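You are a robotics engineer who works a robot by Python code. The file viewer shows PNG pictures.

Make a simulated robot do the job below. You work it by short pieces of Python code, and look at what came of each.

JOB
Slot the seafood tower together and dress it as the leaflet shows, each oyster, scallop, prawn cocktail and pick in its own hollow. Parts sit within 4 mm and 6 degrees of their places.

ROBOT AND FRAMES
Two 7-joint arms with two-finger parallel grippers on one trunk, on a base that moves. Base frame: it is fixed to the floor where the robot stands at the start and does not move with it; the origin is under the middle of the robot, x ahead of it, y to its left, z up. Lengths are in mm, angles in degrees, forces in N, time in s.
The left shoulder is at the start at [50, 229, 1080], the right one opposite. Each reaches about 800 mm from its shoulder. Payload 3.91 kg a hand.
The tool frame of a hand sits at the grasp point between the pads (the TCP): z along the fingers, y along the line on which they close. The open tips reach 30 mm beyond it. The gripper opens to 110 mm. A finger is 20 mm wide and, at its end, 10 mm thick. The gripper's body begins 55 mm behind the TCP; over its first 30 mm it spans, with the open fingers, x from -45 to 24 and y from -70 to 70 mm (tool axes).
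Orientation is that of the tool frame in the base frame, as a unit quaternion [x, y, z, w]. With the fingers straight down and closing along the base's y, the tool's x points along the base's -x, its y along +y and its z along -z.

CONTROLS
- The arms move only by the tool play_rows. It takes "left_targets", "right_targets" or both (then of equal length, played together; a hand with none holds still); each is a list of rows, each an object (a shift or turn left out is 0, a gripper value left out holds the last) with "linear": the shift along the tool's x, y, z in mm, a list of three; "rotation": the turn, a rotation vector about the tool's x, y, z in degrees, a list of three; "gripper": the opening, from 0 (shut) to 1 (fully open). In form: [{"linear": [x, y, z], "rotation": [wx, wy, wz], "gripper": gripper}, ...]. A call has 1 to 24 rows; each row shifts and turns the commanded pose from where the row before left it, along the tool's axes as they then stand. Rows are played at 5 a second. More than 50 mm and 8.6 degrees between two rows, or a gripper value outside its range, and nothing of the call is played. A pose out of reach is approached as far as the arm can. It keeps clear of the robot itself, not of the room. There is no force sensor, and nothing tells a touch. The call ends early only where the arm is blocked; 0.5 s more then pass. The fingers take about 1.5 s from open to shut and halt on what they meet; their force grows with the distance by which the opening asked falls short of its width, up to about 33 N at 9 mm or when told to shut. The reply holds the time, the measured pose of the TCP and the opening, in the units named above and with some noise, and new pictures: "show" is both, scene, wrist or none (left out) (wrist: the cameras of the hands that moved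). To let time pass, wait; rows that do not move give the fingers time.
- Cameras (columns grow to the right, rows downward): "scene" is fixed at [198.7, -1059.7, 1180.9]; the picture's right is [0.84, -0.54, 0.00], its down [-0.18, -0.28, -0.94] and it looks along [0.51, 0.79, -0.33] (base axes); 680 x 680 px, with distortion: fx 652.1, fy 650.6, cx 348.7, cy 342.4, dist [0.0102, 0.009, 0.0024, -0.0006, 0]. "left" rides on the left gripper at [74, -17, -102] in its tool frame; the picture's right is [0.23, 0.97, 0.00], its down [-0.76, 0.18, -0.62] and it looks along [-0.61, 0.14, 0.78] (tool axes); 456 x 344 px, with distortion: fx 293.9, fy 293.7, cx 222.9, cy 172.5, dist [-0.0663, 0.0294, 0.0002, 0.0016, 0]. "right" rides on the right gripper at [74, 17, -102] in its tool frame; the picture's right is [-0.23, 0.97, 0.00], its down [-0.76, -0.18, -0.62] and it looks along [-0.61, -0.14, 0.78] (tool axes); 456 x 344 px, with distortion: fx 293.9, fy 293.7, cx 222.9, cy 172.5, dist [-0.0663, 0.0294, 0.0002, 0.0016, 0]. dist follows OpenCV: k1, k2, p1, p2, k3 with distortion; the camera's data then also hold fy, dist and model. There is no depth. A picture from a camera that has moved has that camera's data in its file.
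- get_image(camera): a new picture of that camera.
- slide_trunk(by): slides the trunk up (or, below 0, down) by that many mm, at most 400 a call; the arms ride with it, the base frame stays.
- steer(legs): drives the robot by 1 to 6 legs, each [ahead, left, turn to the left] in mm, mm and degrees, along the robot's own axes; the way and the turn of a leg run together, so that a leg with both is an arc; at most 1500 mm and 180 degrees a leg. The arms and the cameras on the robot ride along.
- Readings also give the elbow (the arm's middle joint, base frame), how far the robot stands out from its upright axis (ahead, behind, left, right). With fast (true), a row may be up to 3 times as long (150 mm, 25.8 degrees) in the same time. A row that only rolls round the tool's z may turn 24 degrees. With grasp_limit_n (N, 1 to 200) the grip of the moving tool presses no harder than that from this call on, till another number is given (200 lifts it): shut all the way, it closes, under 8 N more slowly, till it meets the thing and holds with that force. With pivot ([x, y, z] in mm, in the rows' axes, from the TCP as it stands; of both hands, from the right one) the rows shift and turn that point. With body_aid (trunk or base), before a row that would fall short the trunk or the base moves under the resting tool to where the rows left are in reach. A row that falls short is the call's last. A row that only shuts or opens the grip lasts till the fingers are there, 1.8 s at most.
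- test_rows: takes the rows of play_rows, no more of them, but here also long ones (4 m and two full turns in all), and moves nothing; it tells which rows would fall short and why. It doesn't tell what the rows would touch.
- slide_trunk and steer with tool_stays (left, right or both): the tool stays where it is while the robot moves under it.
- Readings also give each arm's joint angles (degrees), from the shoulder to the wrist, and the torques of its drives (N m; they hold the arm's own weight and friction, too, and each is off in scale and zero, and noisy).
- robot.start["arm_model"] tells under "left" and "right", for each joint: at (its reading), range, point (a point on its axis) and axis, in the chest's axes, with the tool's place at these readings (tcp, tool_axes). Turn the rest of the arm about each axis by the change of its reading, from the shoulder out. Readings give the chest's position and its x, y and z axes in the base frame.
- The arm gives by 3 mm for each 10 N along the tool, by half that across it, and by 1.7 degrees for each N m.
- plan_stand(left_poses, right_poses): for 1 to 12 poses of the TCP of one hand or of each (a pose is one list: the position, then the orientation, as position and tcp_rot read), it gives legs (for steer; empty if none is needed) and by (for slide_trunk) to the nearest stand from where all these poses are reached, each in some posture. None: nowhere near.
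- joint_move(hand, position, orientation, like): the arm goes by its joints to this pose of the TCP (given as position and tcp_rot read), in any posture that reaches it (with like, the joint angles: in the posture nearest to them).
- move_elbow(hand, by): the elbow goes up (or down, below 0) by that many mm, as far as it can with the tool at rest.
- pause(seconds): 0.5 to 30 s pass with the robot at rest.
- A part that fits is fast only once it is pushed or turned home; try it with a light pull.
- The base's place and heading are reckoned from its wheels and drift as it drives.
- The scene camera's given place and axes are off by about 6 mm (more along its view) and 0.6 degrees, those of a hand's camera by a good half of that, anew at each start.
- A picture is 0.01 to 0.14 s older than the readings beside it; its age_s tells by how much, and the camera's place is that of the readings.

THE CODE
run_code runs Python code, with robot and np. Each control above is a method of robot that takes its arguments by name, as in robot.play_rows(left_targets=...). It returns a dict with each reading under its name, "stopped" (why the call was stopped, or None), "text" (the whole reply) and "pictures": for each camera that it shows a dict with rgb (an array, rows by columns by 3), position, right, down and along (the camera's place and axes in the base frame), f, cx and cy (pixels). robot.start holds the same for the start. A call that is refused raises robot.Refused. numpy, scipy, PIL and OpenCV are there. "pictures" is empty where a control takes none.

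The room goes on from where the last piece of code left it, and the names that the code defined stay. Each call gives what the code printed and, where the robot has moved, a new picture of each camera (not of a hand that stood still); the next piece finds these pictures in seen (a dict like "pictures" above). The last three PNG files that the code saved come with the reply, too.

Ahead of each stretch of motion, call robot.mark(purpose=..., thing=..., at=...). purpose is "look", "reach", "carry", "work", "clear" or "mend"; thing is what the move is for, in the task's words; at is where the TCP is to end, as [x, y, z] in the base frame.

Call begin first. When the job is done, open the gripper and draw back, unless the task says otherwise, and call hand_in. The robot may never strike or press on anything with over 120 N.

Request:
begin()

```text
The code runs in /workdir/runs/start0.
time: 0.0
left_position: [467.9, 108.1, 1001.6]
left_tcp_rot: [0.0, 1.0, 0.001, 0.0]
left_gripper_width: 109.9
left_joint angles: [88.6, 26.9, -67.4, 92.8, 89.8, -112.0, 65.5]
left_joint torques: [14.07, 0.52, 4.88, -0.55, 0.1, 0.37, -0.12]
left_elbow: [336.9, 353.5, 1079.6]
right_position: [355.8, -215.5, 1074.6]
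right_tcp_rot: [0.001, 1.0, -0.001, 0.0]
right_gripper_width: 109.9
right_joint angles: [101.9, 52.2, -66.8, 115.9, -67.4, 115.2, -109.6]
right_joint torques: [11.82, -2.75, 6.02, -0.7, -0.03, 0.0, -0.05]
right_elbow: [250.2, -462.7, 1130.6]
trunk travel left (down, up): [-300.0, 203.0]
robot x, y, heading: [2.6, 1.0, -0.0]
stands out: [513.0, 295.0, 423.0, 531.0]
chest position: [-0.4, 0.4, 1079.5]
chest axes: [[1.0, 0.0, 0.0], [0.0, 1.0, 0.0], [0.0, 0.0, 1.0]]
at 0 s; pictures: scene, right, left
```

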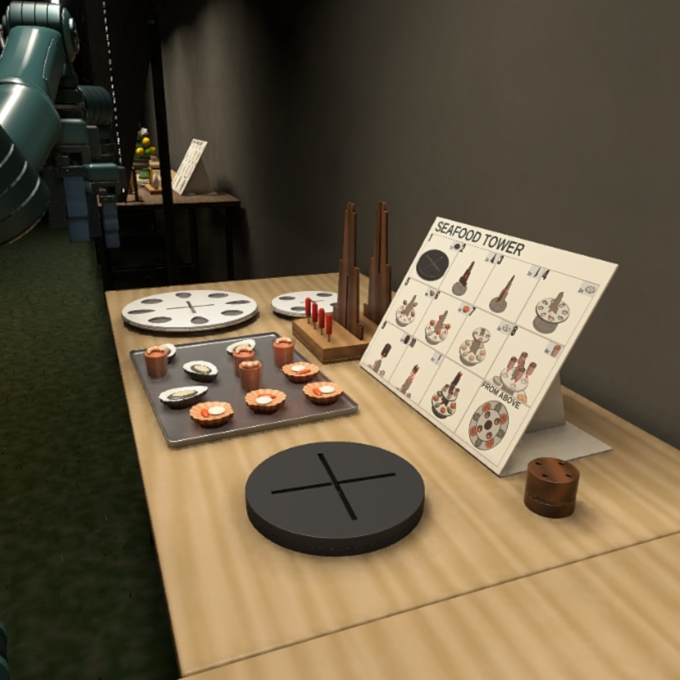

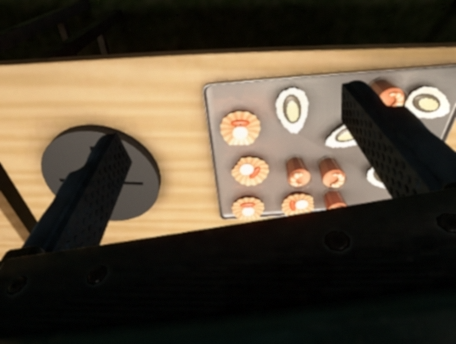

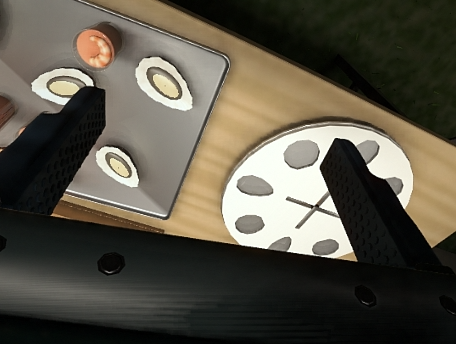

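```python
import cv2, os
from PIL import Image
print(os.getcwd(), os.listdir('.'))
st=robot.start
print(st.keys())
for k,v in st['pictures'].items():
    print(k,{a:(b if a!='rgb' else b.shape) for a,b in v.items()})
print(st['arm_model'])
def crop(img,x0,y0,x1,y1,s,name):
    im=Image.fromarray(np.asarray(img,dtype=np.uint8)).crop((x0,y0,x1,y1)).resize((int((x1-x0)*s),int((y1-y0)*s)),Image.LANCZOS)
    im.save(name)
sc=st['pictures']['scene']['rgb']
crop(sc,350,205,630,485,4,'a.png')
crop(sc,110,190,410,460,4,'b.png')
```

```text
/workdir/runs/start0 ['now.json', '.link', '.new', '.mark', '.shown', 'printed.txt', 'pics']
dict_keys(['stopped', 'text', 'time', 'left_position', 'left_tcp_rot', 'left_gripper_width', 'left_joint angles', 'left_joint torques', 'left_elbow', 'right_position', 'right_tcp_rot', 'right_gripper_width', 'right_joint angles', 'right_joint torques', 'right_elbow', 'trunk travel left (down, up)', 'robot x, y, heading', 'stands out', 'chest position', 'chest axes', 'pictures', 'arm_model'])
scene {'position': array([  198.7, -1059.7,  1180.9]), 'right': array([ 0.8409, -0.5411,  0.    ]), 'down': array([-0.179 , -0.2782, -0.9437]), 'along': array([ 0.5106,  0.7936, -0.3308]), 'f': 652.1, 'cx': 348.7, 'cy': 342.4, 'fy': 650.6, 'dist': array([ 0.0102,  0.009 ,  0.0024, -0.0006,  0.    ]), 'model': 'radial', 'age_s': 0.105, 'rgb': (680, 680, 3)}
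right {'position': array([ 281.5, -200.4, 1174.8]), 'right': array([2.270e-01, 9.739e-01, 3.000e-04]), 'down': array([ 0.7617, -0.1777,  0.623 ]), 'along': array([ 0.6068, -0.1412, -0.7822]), 'f': 293.9, 'cx': 222.9, 'cy': 172.5, 'fy': 293.7, 'dist': array([-0.0663,  0.0294,  0.0002,  0.0016,  0.    ]), 'model': 'radial', 'age_s': 0.115, 'rgb': (344, 456, 3)}
left {'position': array([ 395.7,   92.2, 1105.2]), 'right': array([-0.2265,  0.974 ,  0.0021]), 'down': array([0.7627, 0.1759, 0.6223]), 'along': array([ 0.6058,  0.1425, -0.7827]), 'f': 293.9, 'cx': 222.9, 'cy': 172.5, 'fy': 293.7, 'dist': array([-0.0663,  0.0294,  0.0002,  0.0016,  0.    ]), 'model': 'radial', 'age_s': 0.095, 'rgb': (344, 456, 3)}
{'left': {'at': [88.6, 26.94, -67.43, 92.75, 89.77, -111.97, 65.53], 'range': [[-66.0, 170.0], [-23.0, 147.0], [-147.0, 147.0], [2.0, 144.0], [-164.0, 164.0], [-115.0, 115.0], [-172.0, 172.0]], 'point': [[50.0, 164.6, 0.0], [50.0, 229.0, 0.0], [132.9, 271.1, -2.0], [334.8, 353.0, 0.7], [389.9, 280.2, 36.6], [468.3, 108.0, 112.9], [468.3, 108.0, 57.9]], 'axis': [[0.0, -1.0, 0.0], [0.0244, 0.0, 0.9997], [-0.8912, -0.453, 0.0218], [0.1513, -0.3422, -0.9274], [-0.3843, 0.844, -0.3742], [-0.9101, -0.4144, 0.0001], [0.0001, 0.0, 1.0]], 'slides': [False, False, False, False, False, False, False], 'tcp': [468.3, 108.0, -77.1], 'tool_axes': [[-1.0, -0.0002, 0.0001], [-0.0002, 1.0, 0.0], [-0.0001, 0.0, -1.0]]}, 'right': {'at': [101.87, 52.16, -66.84, 115.94, -67.44, 115.16, -109.59], 'range': [[-66.0, 170.0], [-23.0, 147.0], [-147.0, 147.0], [2.0, 144.0], [-164.0, 164.0], [-115.0, 115.0], [-172.0, 172.0]], 'point': [[50.0, -164.6, 0.0], [50.0, -229.0, 0.0], [105.8, -302.4, 11.7], [248.7, -462.5, 49.8], [294.1, -390.0, 97.6], [356.1, -216.0, 184.3], [356.1, -216.0, 129.3]], 'axis':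 [[0.0, -1.0, 0.0], [0.2056, 0.0, -0.9786], [0.6003, -0.7898, 0.1261], [-0.4931, -0.2413, 0.8359], [0.3036, 0.8526, 0.4253], [-0.9421, 0.3354, 0.0001], [-0.0001, 0.0001, -1.0]], 'slides': [False, False, False, False, False, False, False], 'tcp': [356.1, -216.0, -5.7], 'tool_axes': [[-1.0, 0.0002, 0.0001], [0.0002, 1.0, 0.0001], [-0.0001, 0.0001, -1.0]]}}
at 0 s; pictures: a.png, b.png
```

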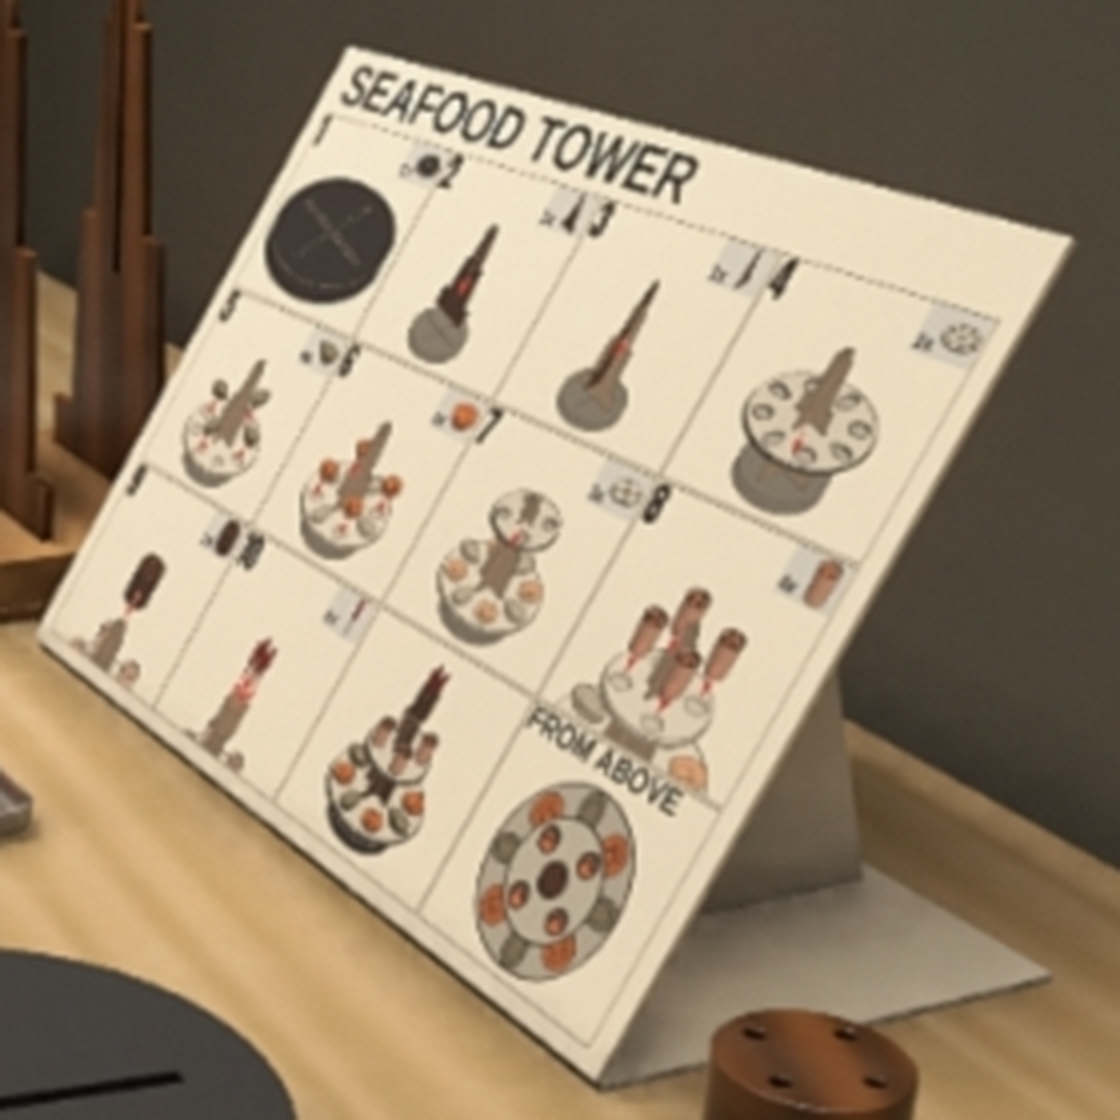

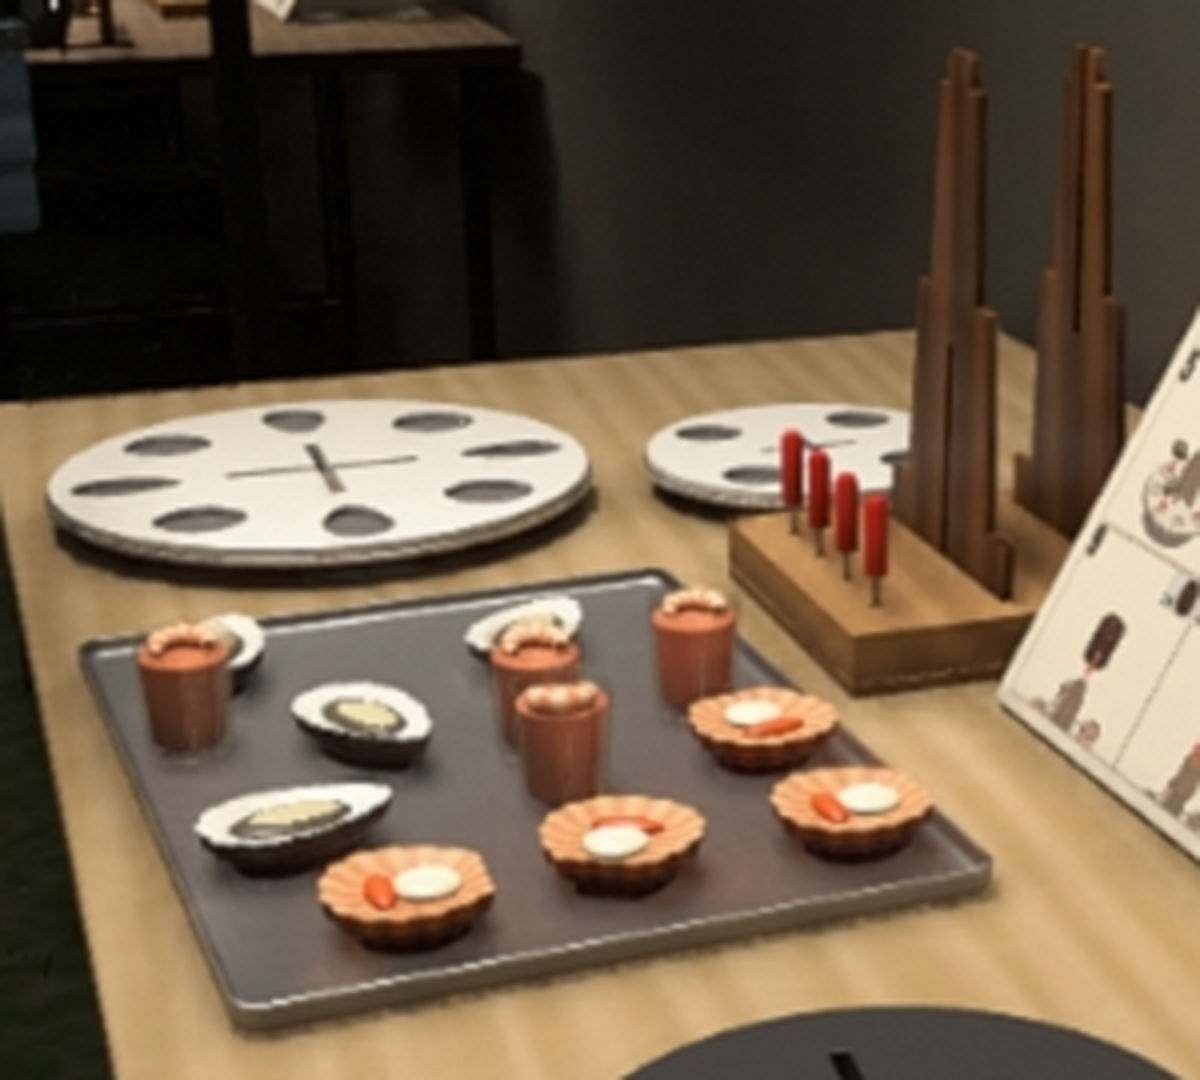

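```python
from scipy.spatial.transform import Rotation as Rot
from scipy.optimize import least_squares
def avg(cam,n=8):
    ps=[robot.get_image(camera=cam)['pictures'][cam] for i in range(n)]
    p=dict(ps[-1]); p['rgb']=np.mean([q['rgb'].astype(float) for q in ps],0)
    for k in ('position','right','down','along'): p[k]=np.mean([q[k] for q in ps],0)
    return p
def KD(p): return np.array([[p['f'],0,p['cx']],[0,p['fy'],p['cy']],[0,0,1.]]),np.array(p['dist'],float)
def RM(p):
    M=np.array([p['right'],p['down'],p['along']],float).T
    u,s,vt=np.linalg.svd(M); return u@vt
def ray(p,uv):
    K,D=KD(p); uv=np.array(uv,float).reshape(-1,1,2)
    n=cv2.undistortPoints(uv,K,D).reshape(-1,2)
    d=np.c_[n,np.ones(len(n))]@RM(p).T
    return d/np.linalg.norm(d,axis=1,keepdims=True)
def onz(p,uv,z):
    d=ray(p,uv); t=(z-p['position'][2])/d[:,2]
    r=p['position']+d*t[:,None]
    return r[0] if np.ndim(uv)==1 else r
def proj(p,X):
    K,D=KD(p); X=np.array(X,float); Y=(X.reshape(-1,3)-p['position'])@RM(p)
    uv=cv2.projectPoints(Y,np.zeros(3),np.zeros(3),K,D)[0].reshape(-1,2)
    return uv[0] if X.ndim==1 else uv
def tri(*obs):
    A=np.zeros((3,3));b=np.zeros(3)
    for p,uv in obs:
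        d=ray(p,uv)[0];M=np.eye(3)-np.outer(d,d);A+=M;b+=M@p['position']
    X=np.linalg.solve(A,b)
    return X,[np.round(proj(p,X)-uv,1) for p,uv in obs]
np.set_printoptions(precision=2,suppress=True,linewidth=150)
S0=avg('scene',12);L0=avg('left',8);R0=avg('right',8)
print(robot.get_image(camera='scene')['time'])
def crop(img,x0,y0,x1,y1,s,name,gamma=1,grid=0):
    if isinstance(img,dict): img=img['rgb']
    a=np.clip(np.asarray(img,float),0,255)
    a=255*(a/255)**gamma
    # output px (i,j) <-> source x0+(i+.5)/s-.5
    M=np.array([[1/s,0,x0+.5/s-.5],[0,1/s,y0+.5/s-.5]])
    o=cv2.warpAffine(a.astype(np.float32),M,(int((x1-x0)*s),int((y1-y0)*s)),flags=cv2.INTER_CUBIC|cv2.WARP_INVERSE_MAP)
    o=np.clip(o,0,255).astype(np.uint8).copy()
    if grid:
        for x in range((x0//grid+1)*grid,x1,grid):
            i=int((x-x0+.5)*s); cv2.line(o,(i,0),(i,12),(0,255,255),1); cv2.putText(o,str(x),(i-12,24),0,.4,(0,255,255),1)
            for y in range((y0//grid+1)*grid,y1,grid):
                j=int((y-y0+.5)*s); cv2.circle(o,(i,j),1,(0,255,255),-1)
        for y in range((y0//grid+1)*grid,y1,grid):
            j=int((y-y0+.5)*s); cv2.line(o,(0,j),(12,j),(0,255,255),1); cv2.putText(o,str(y),(14,j+4),0,.4,(0,255,255),1)
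    if name: Image.fromarray(o).save(name)
    return o
src=np.float32([[436.8,216.3],[618,264],[499,475.5],[359.3,364.5]])
H=cv2.getPerspectiveTransform(src,np.float32([[0,0],[1400,0],[1400,1100],[0,1100]]))
Image.fromarray(np.clip(cv2.warpPerspective(S0['rgb'].astype(np.float32),H,(1400,1100),flags=cv2.INTER_CUBIC),0,255).astype(np.uint8)).save('a.png')
crop(L0,0,0,456,344,3,'b.png',grid=20);crop(R0,0,0,456,344,3,'c.png',grid=20)
```

```text
Traceback (most recent call last):
  File "code2", line 34, in <module>
    print(robot.get_image(camera='scene')['time'])
          ~~~~~~~~~~~~~~~~~~~~~~~~~~~~~~~^^^^^^^^
KeyError: 'time'
at 0 s; pictures: none, as the robot has not moved
```

```python
print(robot.get_image(camera='scene')['text'])
def crop(img,x0,y0,x1,y1,s,name,gamma=1,grid=0):
    if isinstance(img,dict): img=img['rgb']
    a=np.clip(np.asarray(img,float),0,255)
    a=255*(a/255)**gamma
    M=np.array([[1/s,0,x0+.5/s-.5],[0,1/s,y0+.5/s-.5]])
    o=cv2.warpAffine(a.astype(np.float32),M,(int((x1-x0)*s),int((y1-y0)*s)),flags=cv2.INTER_CUBIC|cv2.WARP_INVERSE_MAP)
    o=np.clip(o,0,255).astype(np.uint8).copy()
    if grid:
        for x in range((x0//grid+1)*grid,x1,grid):
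            i=int((x-x0+.5)*s); cv2.line(o,(i,0),(i,12),(0,255,255),1); cv2.putText(o,str(x),(i-12,24),0,.4,(0,255,255),1)
            for y in range((y0//grid+1)*grid,y1,grid):
                j=int((y-y0+.5)*s); cv2.circle(o,(i,j),1,(0,255,255),-1)
        for y in range((y0//grid+1)*grid,y1,grid):
            j=int((y-y0+.5)*s); cv2.line(o,(0,j),(12,j),(0,255,255),1); cv2.putText(o,str(y),(14,j+4),0,.4,(0,255,255),1)
    if name: Image.fromarray(o).save(name)
    return o
src=np.float32([[436.8,216.3],[618,264],[499,475.5],[359.3,364.5]])
H=cv2.getPerspectiveTransform(src,np.float32([[0,0],[1400,0],[1400,1100],[0,1100]]))
Image.fromarray(np.clip(cv2.warpPerspective(S0['rgb'].astype(np.float32),H,(1400,1100),flags=cv2.INTER_CUBIC),0,255).astype(np.uint8)).save('a.png')
crop(L0,0,0,456,344,3,'b.png',grid=20);crop(R0,0,0,456,344,3,'c.png',grid=20)
```

```text
taken
at 0 s; pictures: a.png, b.png, c.png
```

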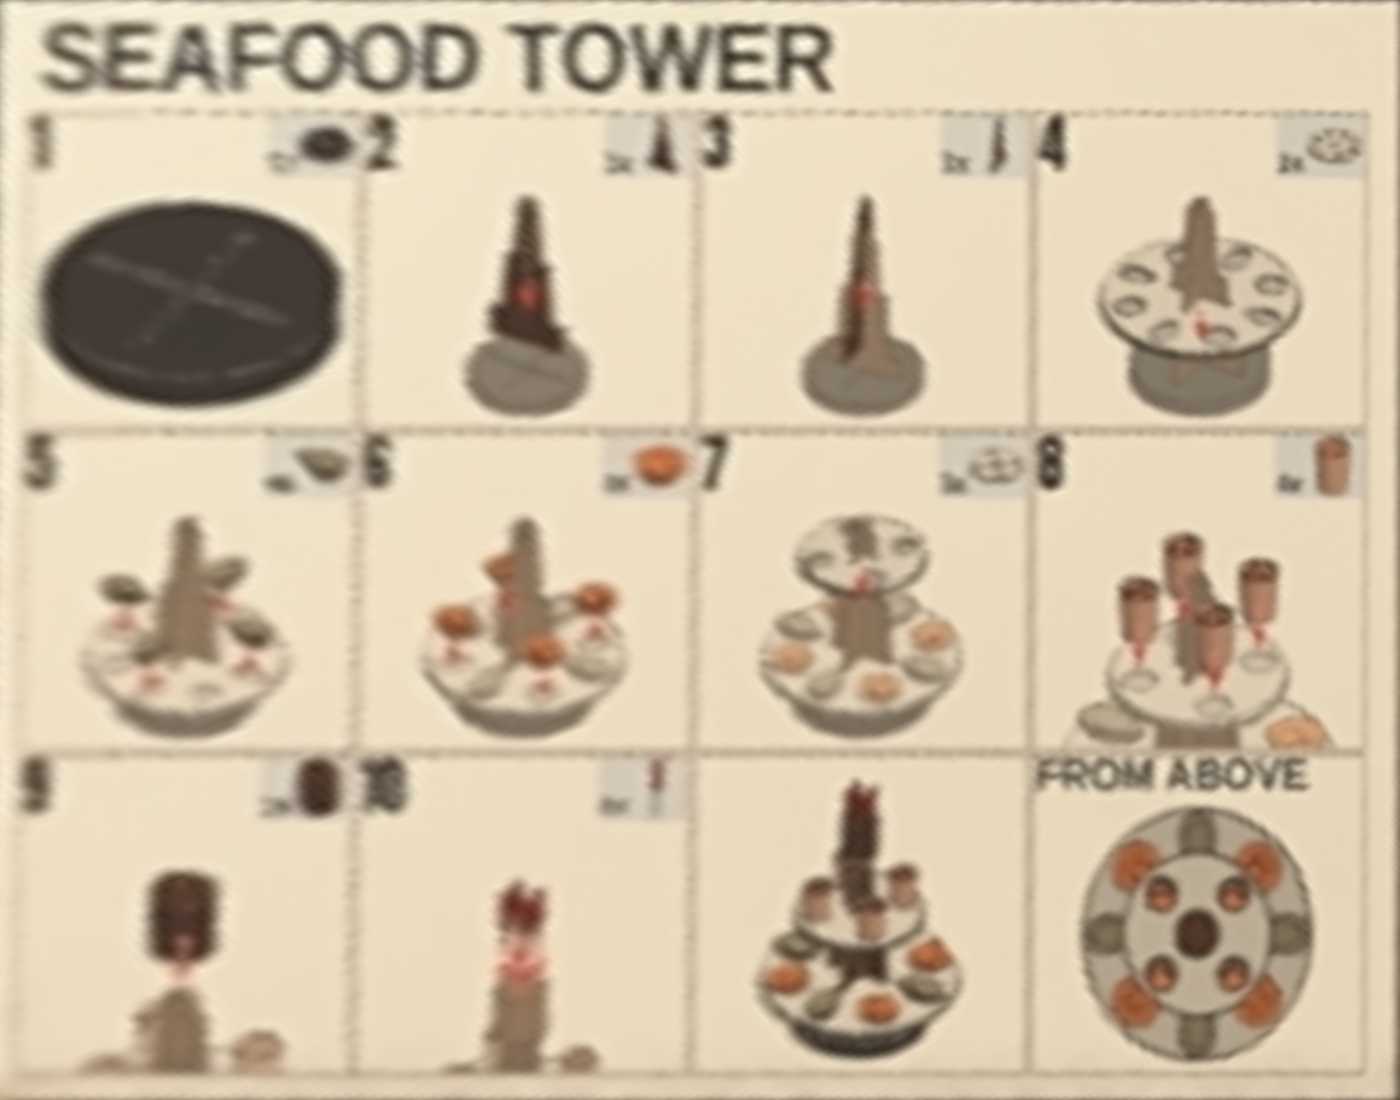

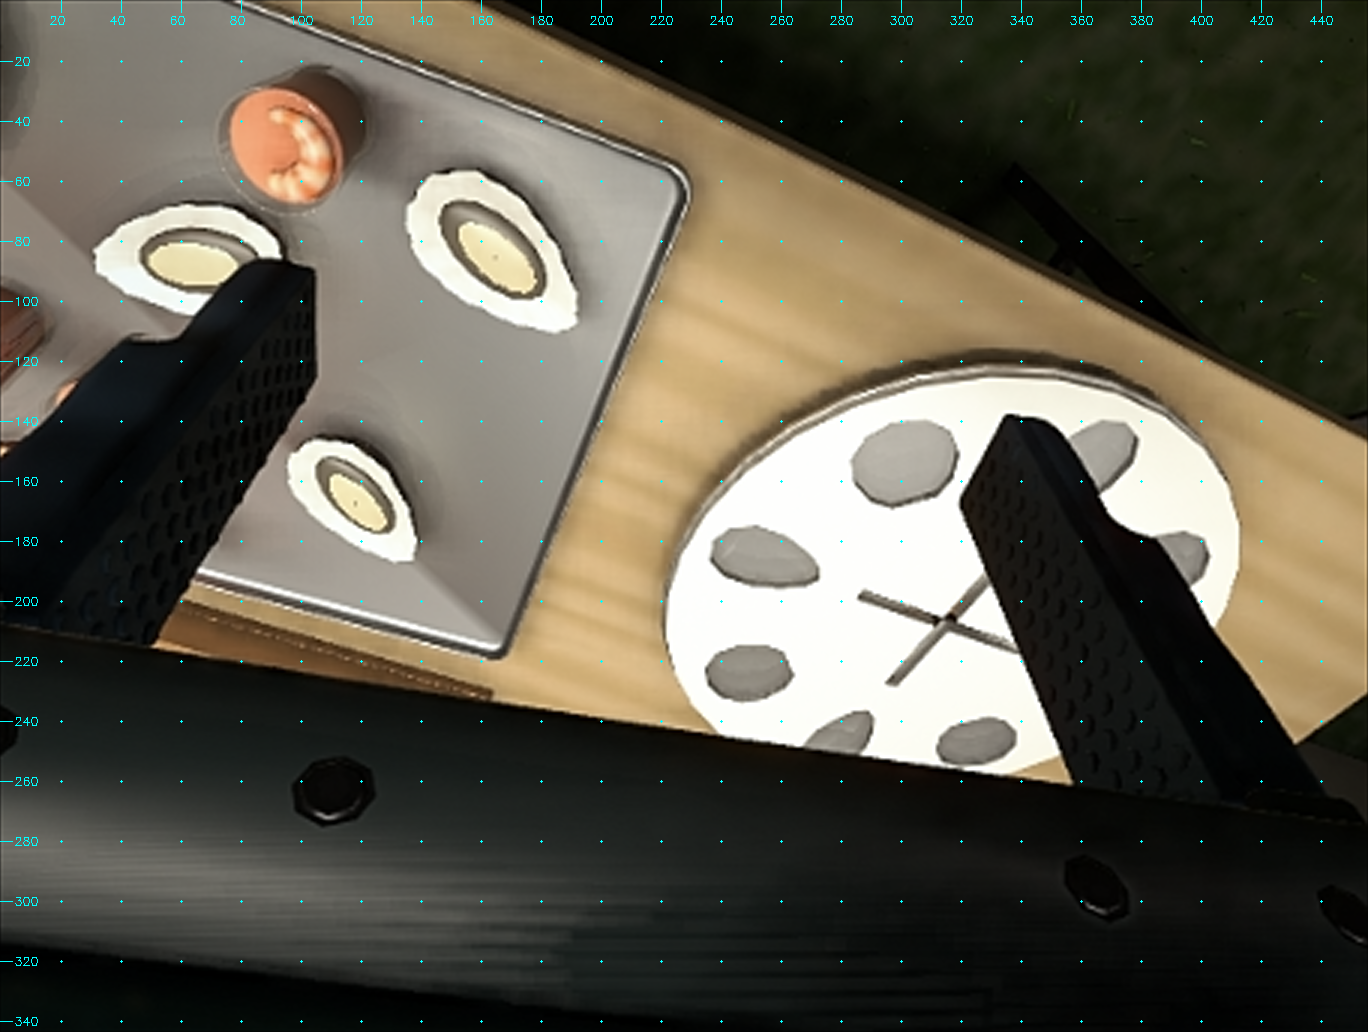

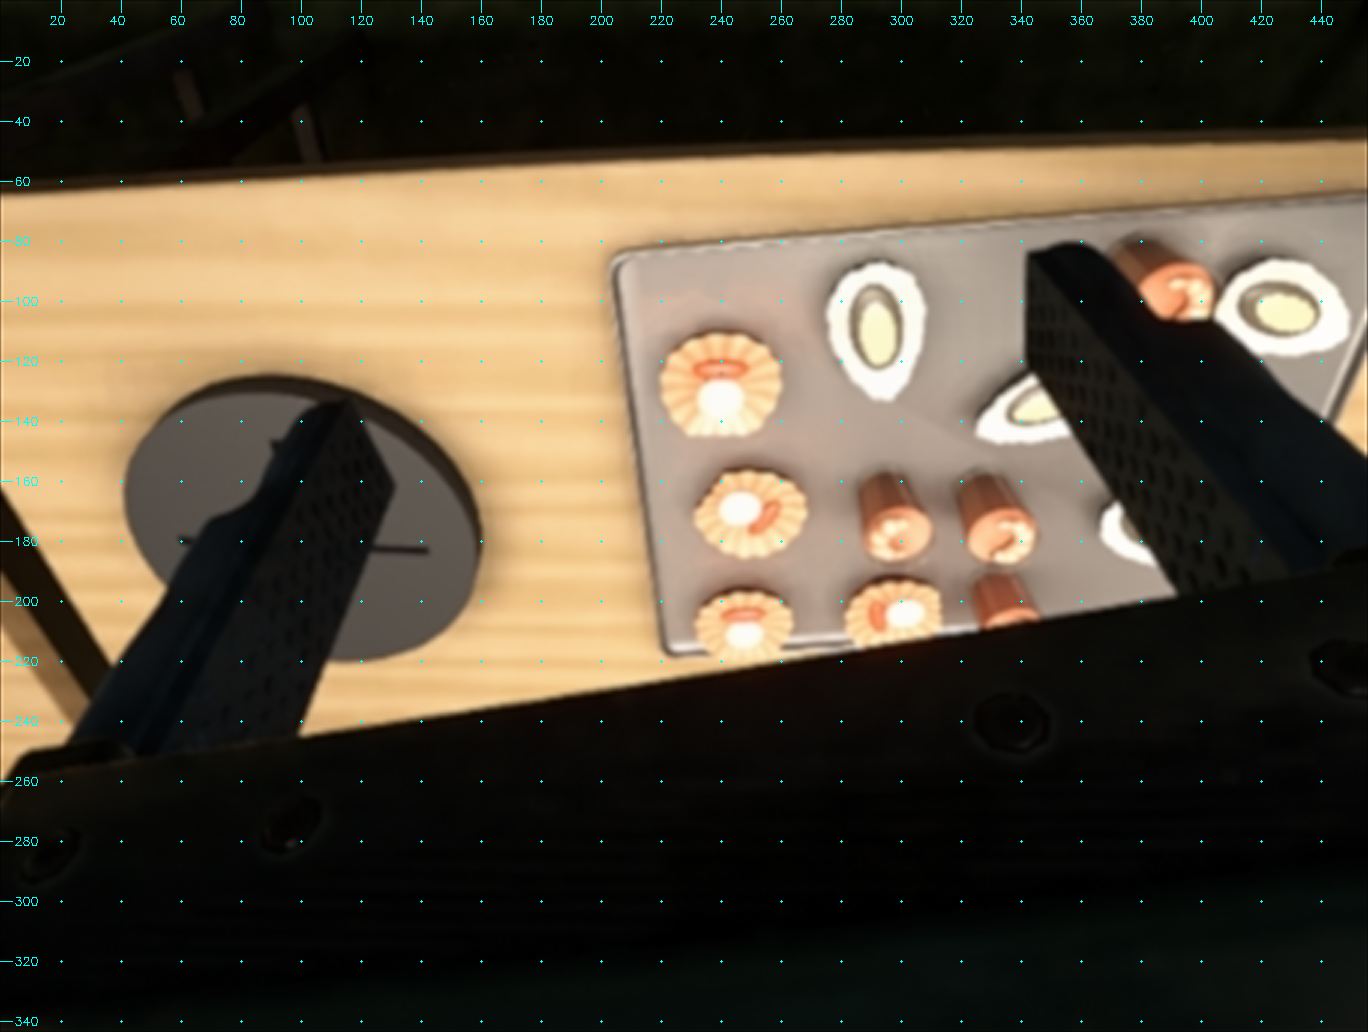

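```python
print('tray c1',tri((S0,(169.5,442.5)),(R0,(205.5,85))))
print('tray c2',tri((S0,(131,352)),(L0,(228,59))))
print('tray c3',tri((S0,(276,332.5)),(L0,(166,218))))
print('tray c4',tri((S0,(356.5,405.5)),(R0,(222,217))))
print('big cross',tri((S0,(190.8,306.3)),(L0,(315.5,205.7))))
print('oy',tri((L0,(164.5,85.3)),(R0,(428,103.5))))
crop(S0,230,430,440,570,6,'a.png',gamma=.6,grid=10)
crop(S0,280,190,410,370,7,'b.png',gamma=.6,grid=10)
crop(S0,510,440,600,530,10,'c.png',gamma=.6,grid=10)
```

```text
tray c1 (array([ 429.6 , -261.84,  761.37]), [array([ 4.7, -2.8]), array([-0.8, -5. ])])
tray c2 (array([486.69, 123.52, 762.98]), [array([ 5.3, -2.2]), array([ 3.1, -9. ])])
tray c3 (array([763.32,  83.09, 765.65]), [array([ 2.4, -3.3]), array([ 1.2, -5. ])])
tray c4 (array([ 704.8 , -301.46,  763.67]), [array([ 2.2, -3. ]), array([-0.3, -2.8])])
big cross (array([665.43, 302.76, 782.78]), [array([ 2.9, -2.8]), array([ 1.4, -5.6])])
oy (array([536.69,  56.97, 774.11]), [array([ 1.1, -2.5]), array([-0.4,  2.1])])
at 0 s; pictures: a.png, b.png, c.png
```

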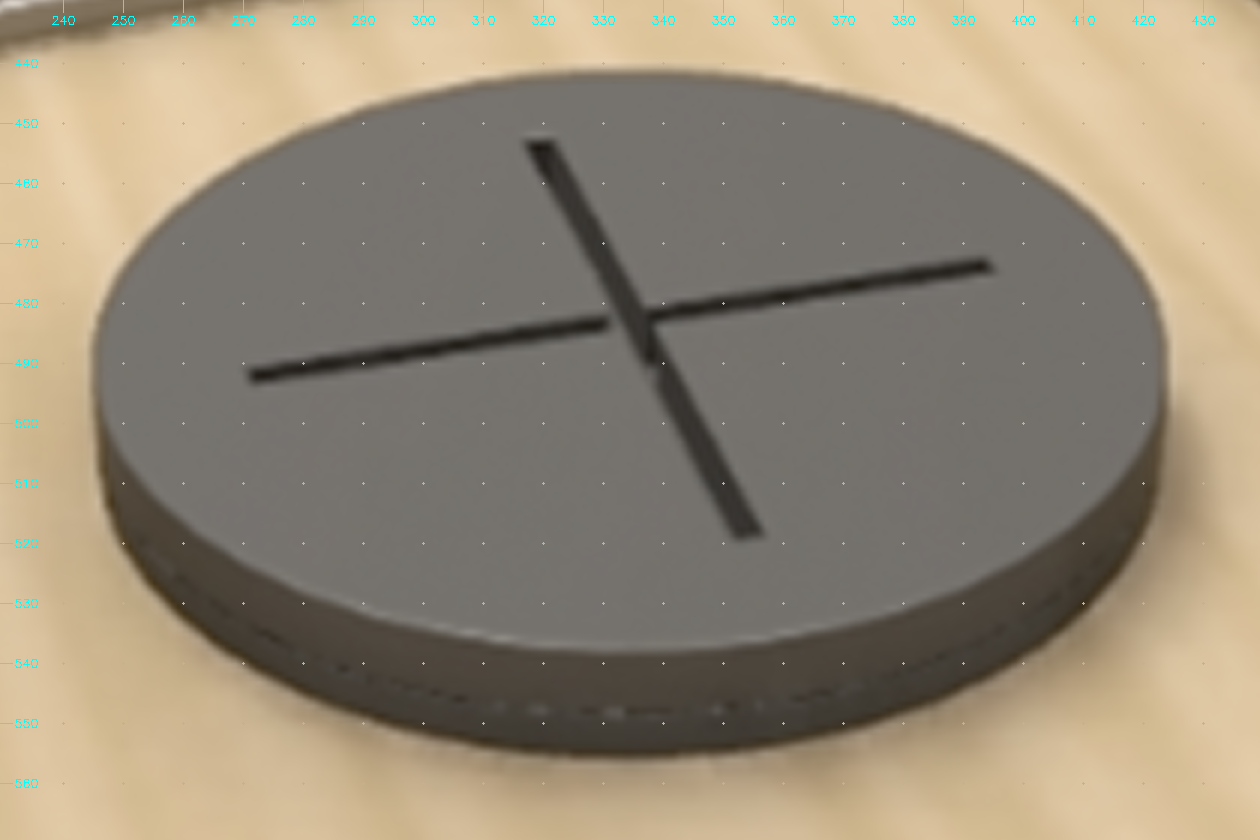

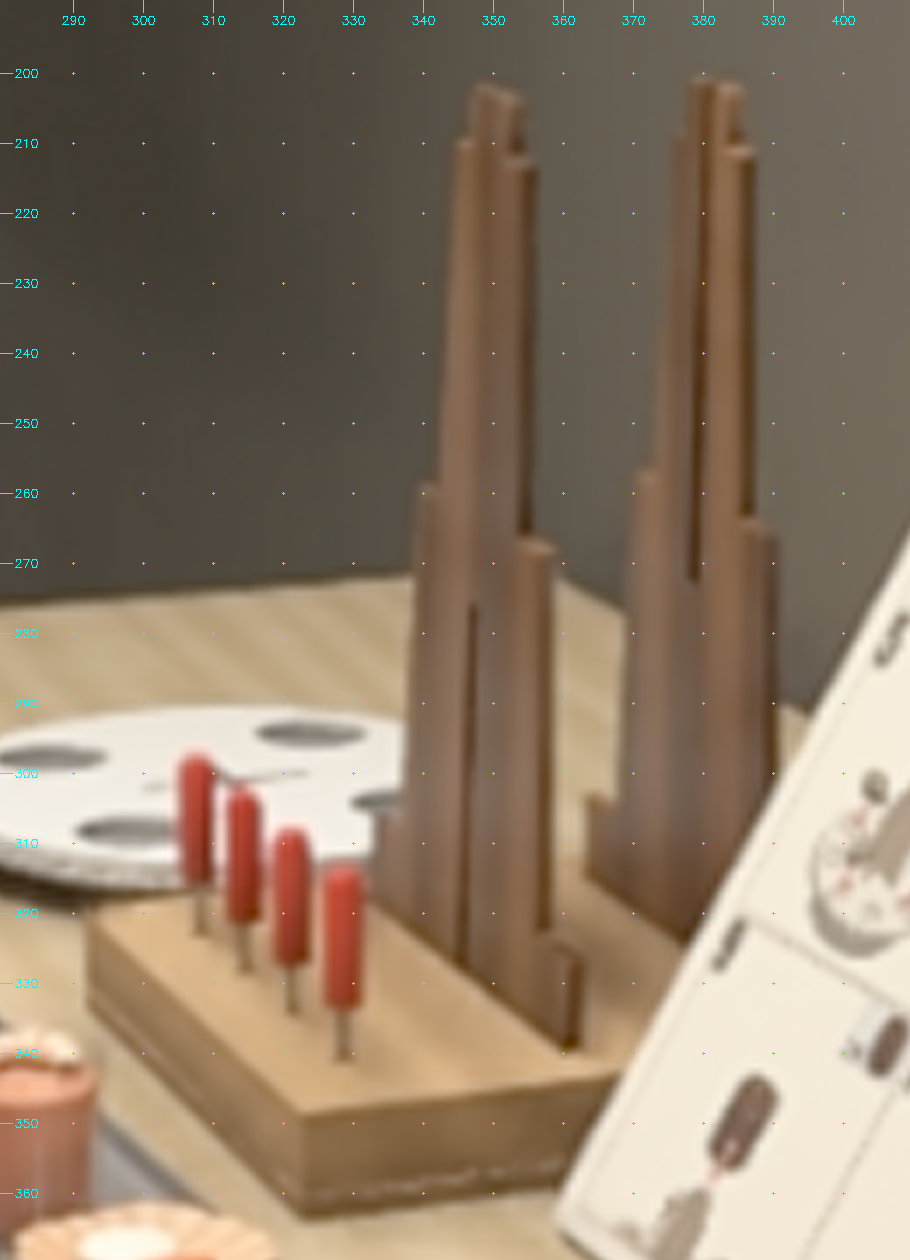

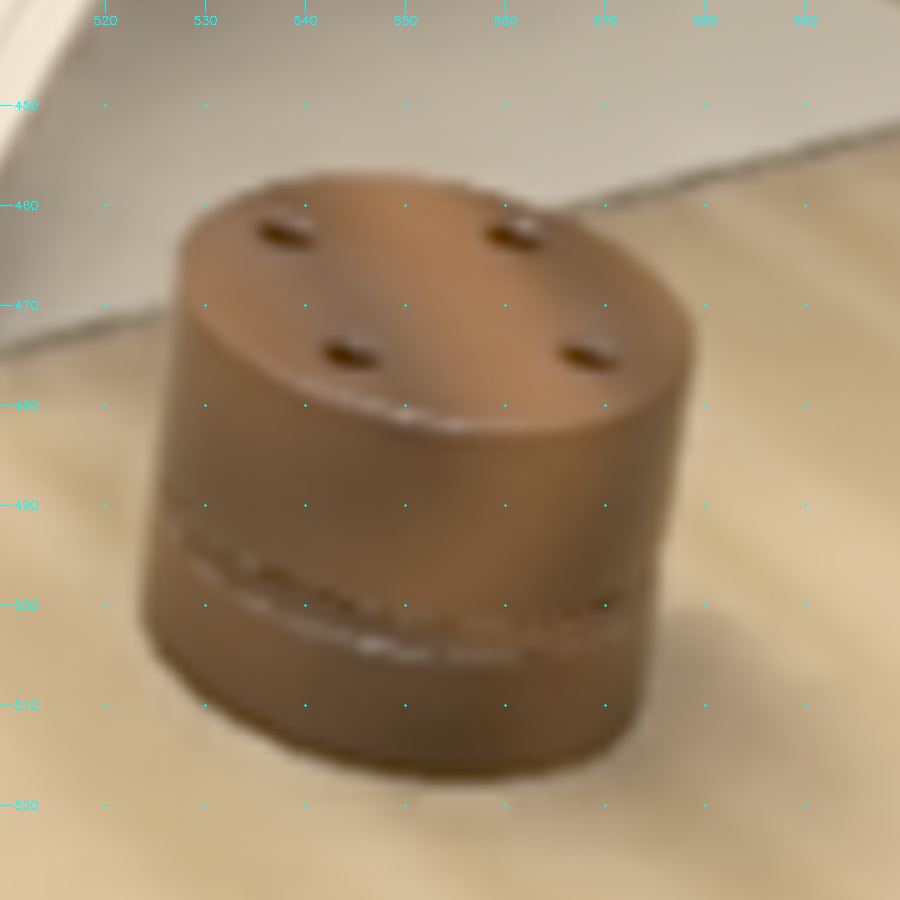

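```python
zt=745
def P(n,uv,z): 
    r=onz(S0,uv,z);print(n,r);return r
def height(p,uv,xy):
    # z of the point on vertical line at xy nearest to ray
    d=ray(p,uv)[0];t=np.dot(np.array(xy[:2])-p['position'][:2],d[:2])/np.dot(d[:2],d[:2]);return p['position']+t*d
for n,uv in dict(tabl1=(105,291),tabl2=(179,678),tabl3=(358,272),tabl4=(679,451),seam1=(182,675),seam2=(679,533),leaf1=(359.3,364.5),leaf2=(499,475.5),leaf3=(612,448),rack1=(323,363),rack2=(292,333)).items(): P(n,uv,zt)
b=P('basefront',(334,555.5),zt);print(height(S0,(334,538),b))
zb=height(S0,(334,538),b)[2]
for n,uv in dict(c=(334.5,482.7),a1=(271,492.2),a2=(394.5,473.6),b1=(319.2,453),b2=(354.2,519.3),l=(245,490),r=(424,490)).items(): P(n,uv,zb)
r=onz(S0,(323,363),zt);zr=height(S0,(322.7,348.7),r)[2];print('rack top',zr)
for n,uv in dict(p1=(308.2,323),p2=(314.5,328.3),p3=(321.2,334.3),p4=(328.4,341),B1=(360.8,339.6),B2=(333,318.5),Bc=(345.5,327.5),A2=(363,314.5),Ac=(377.5,324.5)).items(): P(n,uv,zr)
Bc=onz(S0,(345.5,327.5),zr)
print('Btop',height(S0,(350.5,202.5),Bc),height(S0,(347,275.5),Bc))
pk=onz(S0,(328.4,341),zr);print(height(S0,(328.4,333),pk),height(S0,(328.4,313.5),pk))
c=P('cap front',(556,517.5),zt);zc=height(S0,(560,483),c)[2];print(zc)
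for uv in [(538,462.7),(561,463),(544.7,474.8),(568.3,475)]:P('hole',uv,zc)
P('small',(312,301),zt+22);P('big',(190.8,306.3),zt+22)
crop(S0,110,275,360,345,5.5,'a.png',gamma=1,grid=10)
crop(S0,125,325,365,455,5.5,'b.png',gamma=1,grid=10)
```

```text
tabl1 [558.17 672.41 745.  ]
tabl2 [ 306.92 -635.8   745.  ]
tabl3 [1232.13  496.11  745.  ]
tabl4 [1009.   -635.17  745.  ]
seam1 [ 309.97 -634.22  745.  ]
seam2 [ 834.48 -742.71  745.  ]
leaf1 [ 821.24 -128.26  745.  ]
leaf2 [ 754.83 -549.66  745.  ]
leaf3 [ 938.95 -580.92  745.  ]
rack1 [768.94 -85.45 745.  ]
rack2 [803.59 101.21 745.  ]
basefront [ 494.41 -571.85  745.  ]
[ 494.54 -571.93  766.56]
c [ 550.93 -481.14  766.56]
a1 [ 478.37 -458.79  766.56]
a2 [ 623.27 -503.02  766.56]
b1 [ 571.94 -409.18  766.56]
b2 [ 530.07 -555.74  766.56]
l [ 455.04 -438.11  766.56]
r [ 630.32 -551.11  766.56]
rack top 773.2368536737528
p1 [823.34  65.69 773.24]
p2 [816.62  27.95 773.24]
p3 [808.69 -12.11 773.24]
p4 [799.88 -54.05 773.24]
B1 [856.22 -80.6  773.24]
B2 [882.83  64.8  773.24]
Bc [871.92  -1.45 773.24]
A2 [952.4   54.74 773.24]
Ac [937.85 -20.12 773.24]
Btop [ 880.25   -6.84 1023.13] [874.56  -3.14 881.1 ]
[800.02 -54.13 789.31] [800.36 -54.33 827.93]
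cap front [ 743.38 -650.81  745.  ]
790.0872457606972
hole [ 757.28 -606.32  790.09]
hole [ 779.72 -621.42  790.09]
hole [ 742.56 -629.44  790.09]
hole [ 765.01 -644.23  790.09]
small [924.43 227.22 767.  ]
big [670.28 338.08 767.  ]
at 0 s; pictures: a.png, b.png
```

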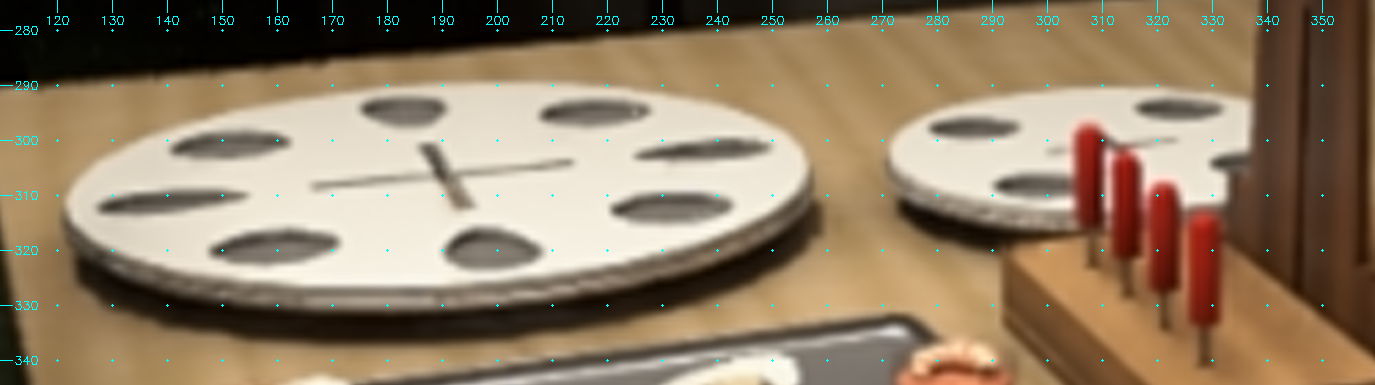

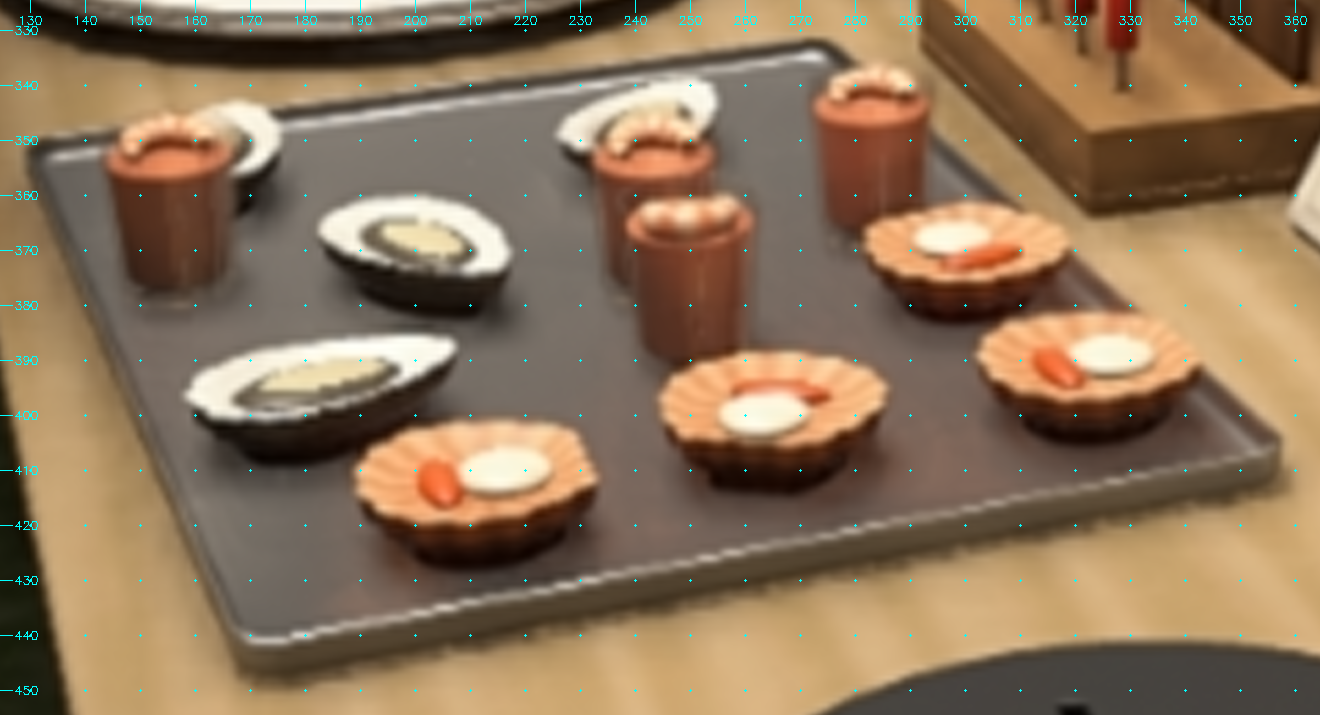

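```python
crop(S0,0,0,680,680,1.8,'a.png',gamma=.45)
crop(L0,0,0,456,344,2.5,'b.png',gamma=.35);crop(R0,0,0,456,344,2.5,'c.png',gamma=.35)
def quat(zdir,ydir):
    z=np.array(zdir,float);z/=np.linalg.norm(z);y=np.array(ydir,float);y-=z*(y@z);y/=np.linalg.norm(y)
    return Rot.from_matrix(np.c_[np.cross(y,z),y,z]).as_quat()
U=np.array([np.cos(np.radians(-11)),np.sin(np.radians(-11)),0]);V=np.array([-U[1],U[0],0]);Z=np.array([0,0,1.])
for nm,q in dict(down_u=quat(-Z,U),down_mu=quat(-Z,-U),down_v=quat(-Z,V),hor=quat(U,V),t45=quat(U-Z,V)).items():
    for h in('left','right'):
        r=robot.plan_stand(**{h+'_poses':[[938,-20,990]+list(q),[938,-20,1040]+list(q)]})
        print(nm,h,r['text'] if r else r)
```

```text
down_u left legs: [[225.0, 0.0, 0.0], [0.0, 0.0, -60.0]]
by: 0.0
down_u right legs: [[225.0, 75.0, 0.0], [0.0, 0.0, 60.0]]
by: 0.0
down_mu left legs: [[225.0, 0.0, 0.0], [0.0, 0.0, -60.0]]
by: 0.0
down_mu right legs: [[225.0, 75.0, 0.0], [0.0, 0.0, 60.0]]
by: 0.0
down_v left legs: [[225.0, 0.0, 0.0], [0.0, 0.0, -60.0]]
by: 0.0
down_v right legs: [[225.0, 75.0, 0.0], [0.0, 0.0, 60.0]]
by: 0.0
hor left legs: [[225.0, -150.0, 0.0]]
by: 0.0
hor right legs: [[225.0, 150.0, 0.0]]
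by: 0.0
t45 left legs: [[225.0, -150.0, 0.0], [0.0, 0.0, -15.0]]
by: 0.0
t45 right legs: [[300.0, 75.0, 0.0]]
by: 0.0
at 0 s; pictures: scene, a.png, b.png, c.png
```

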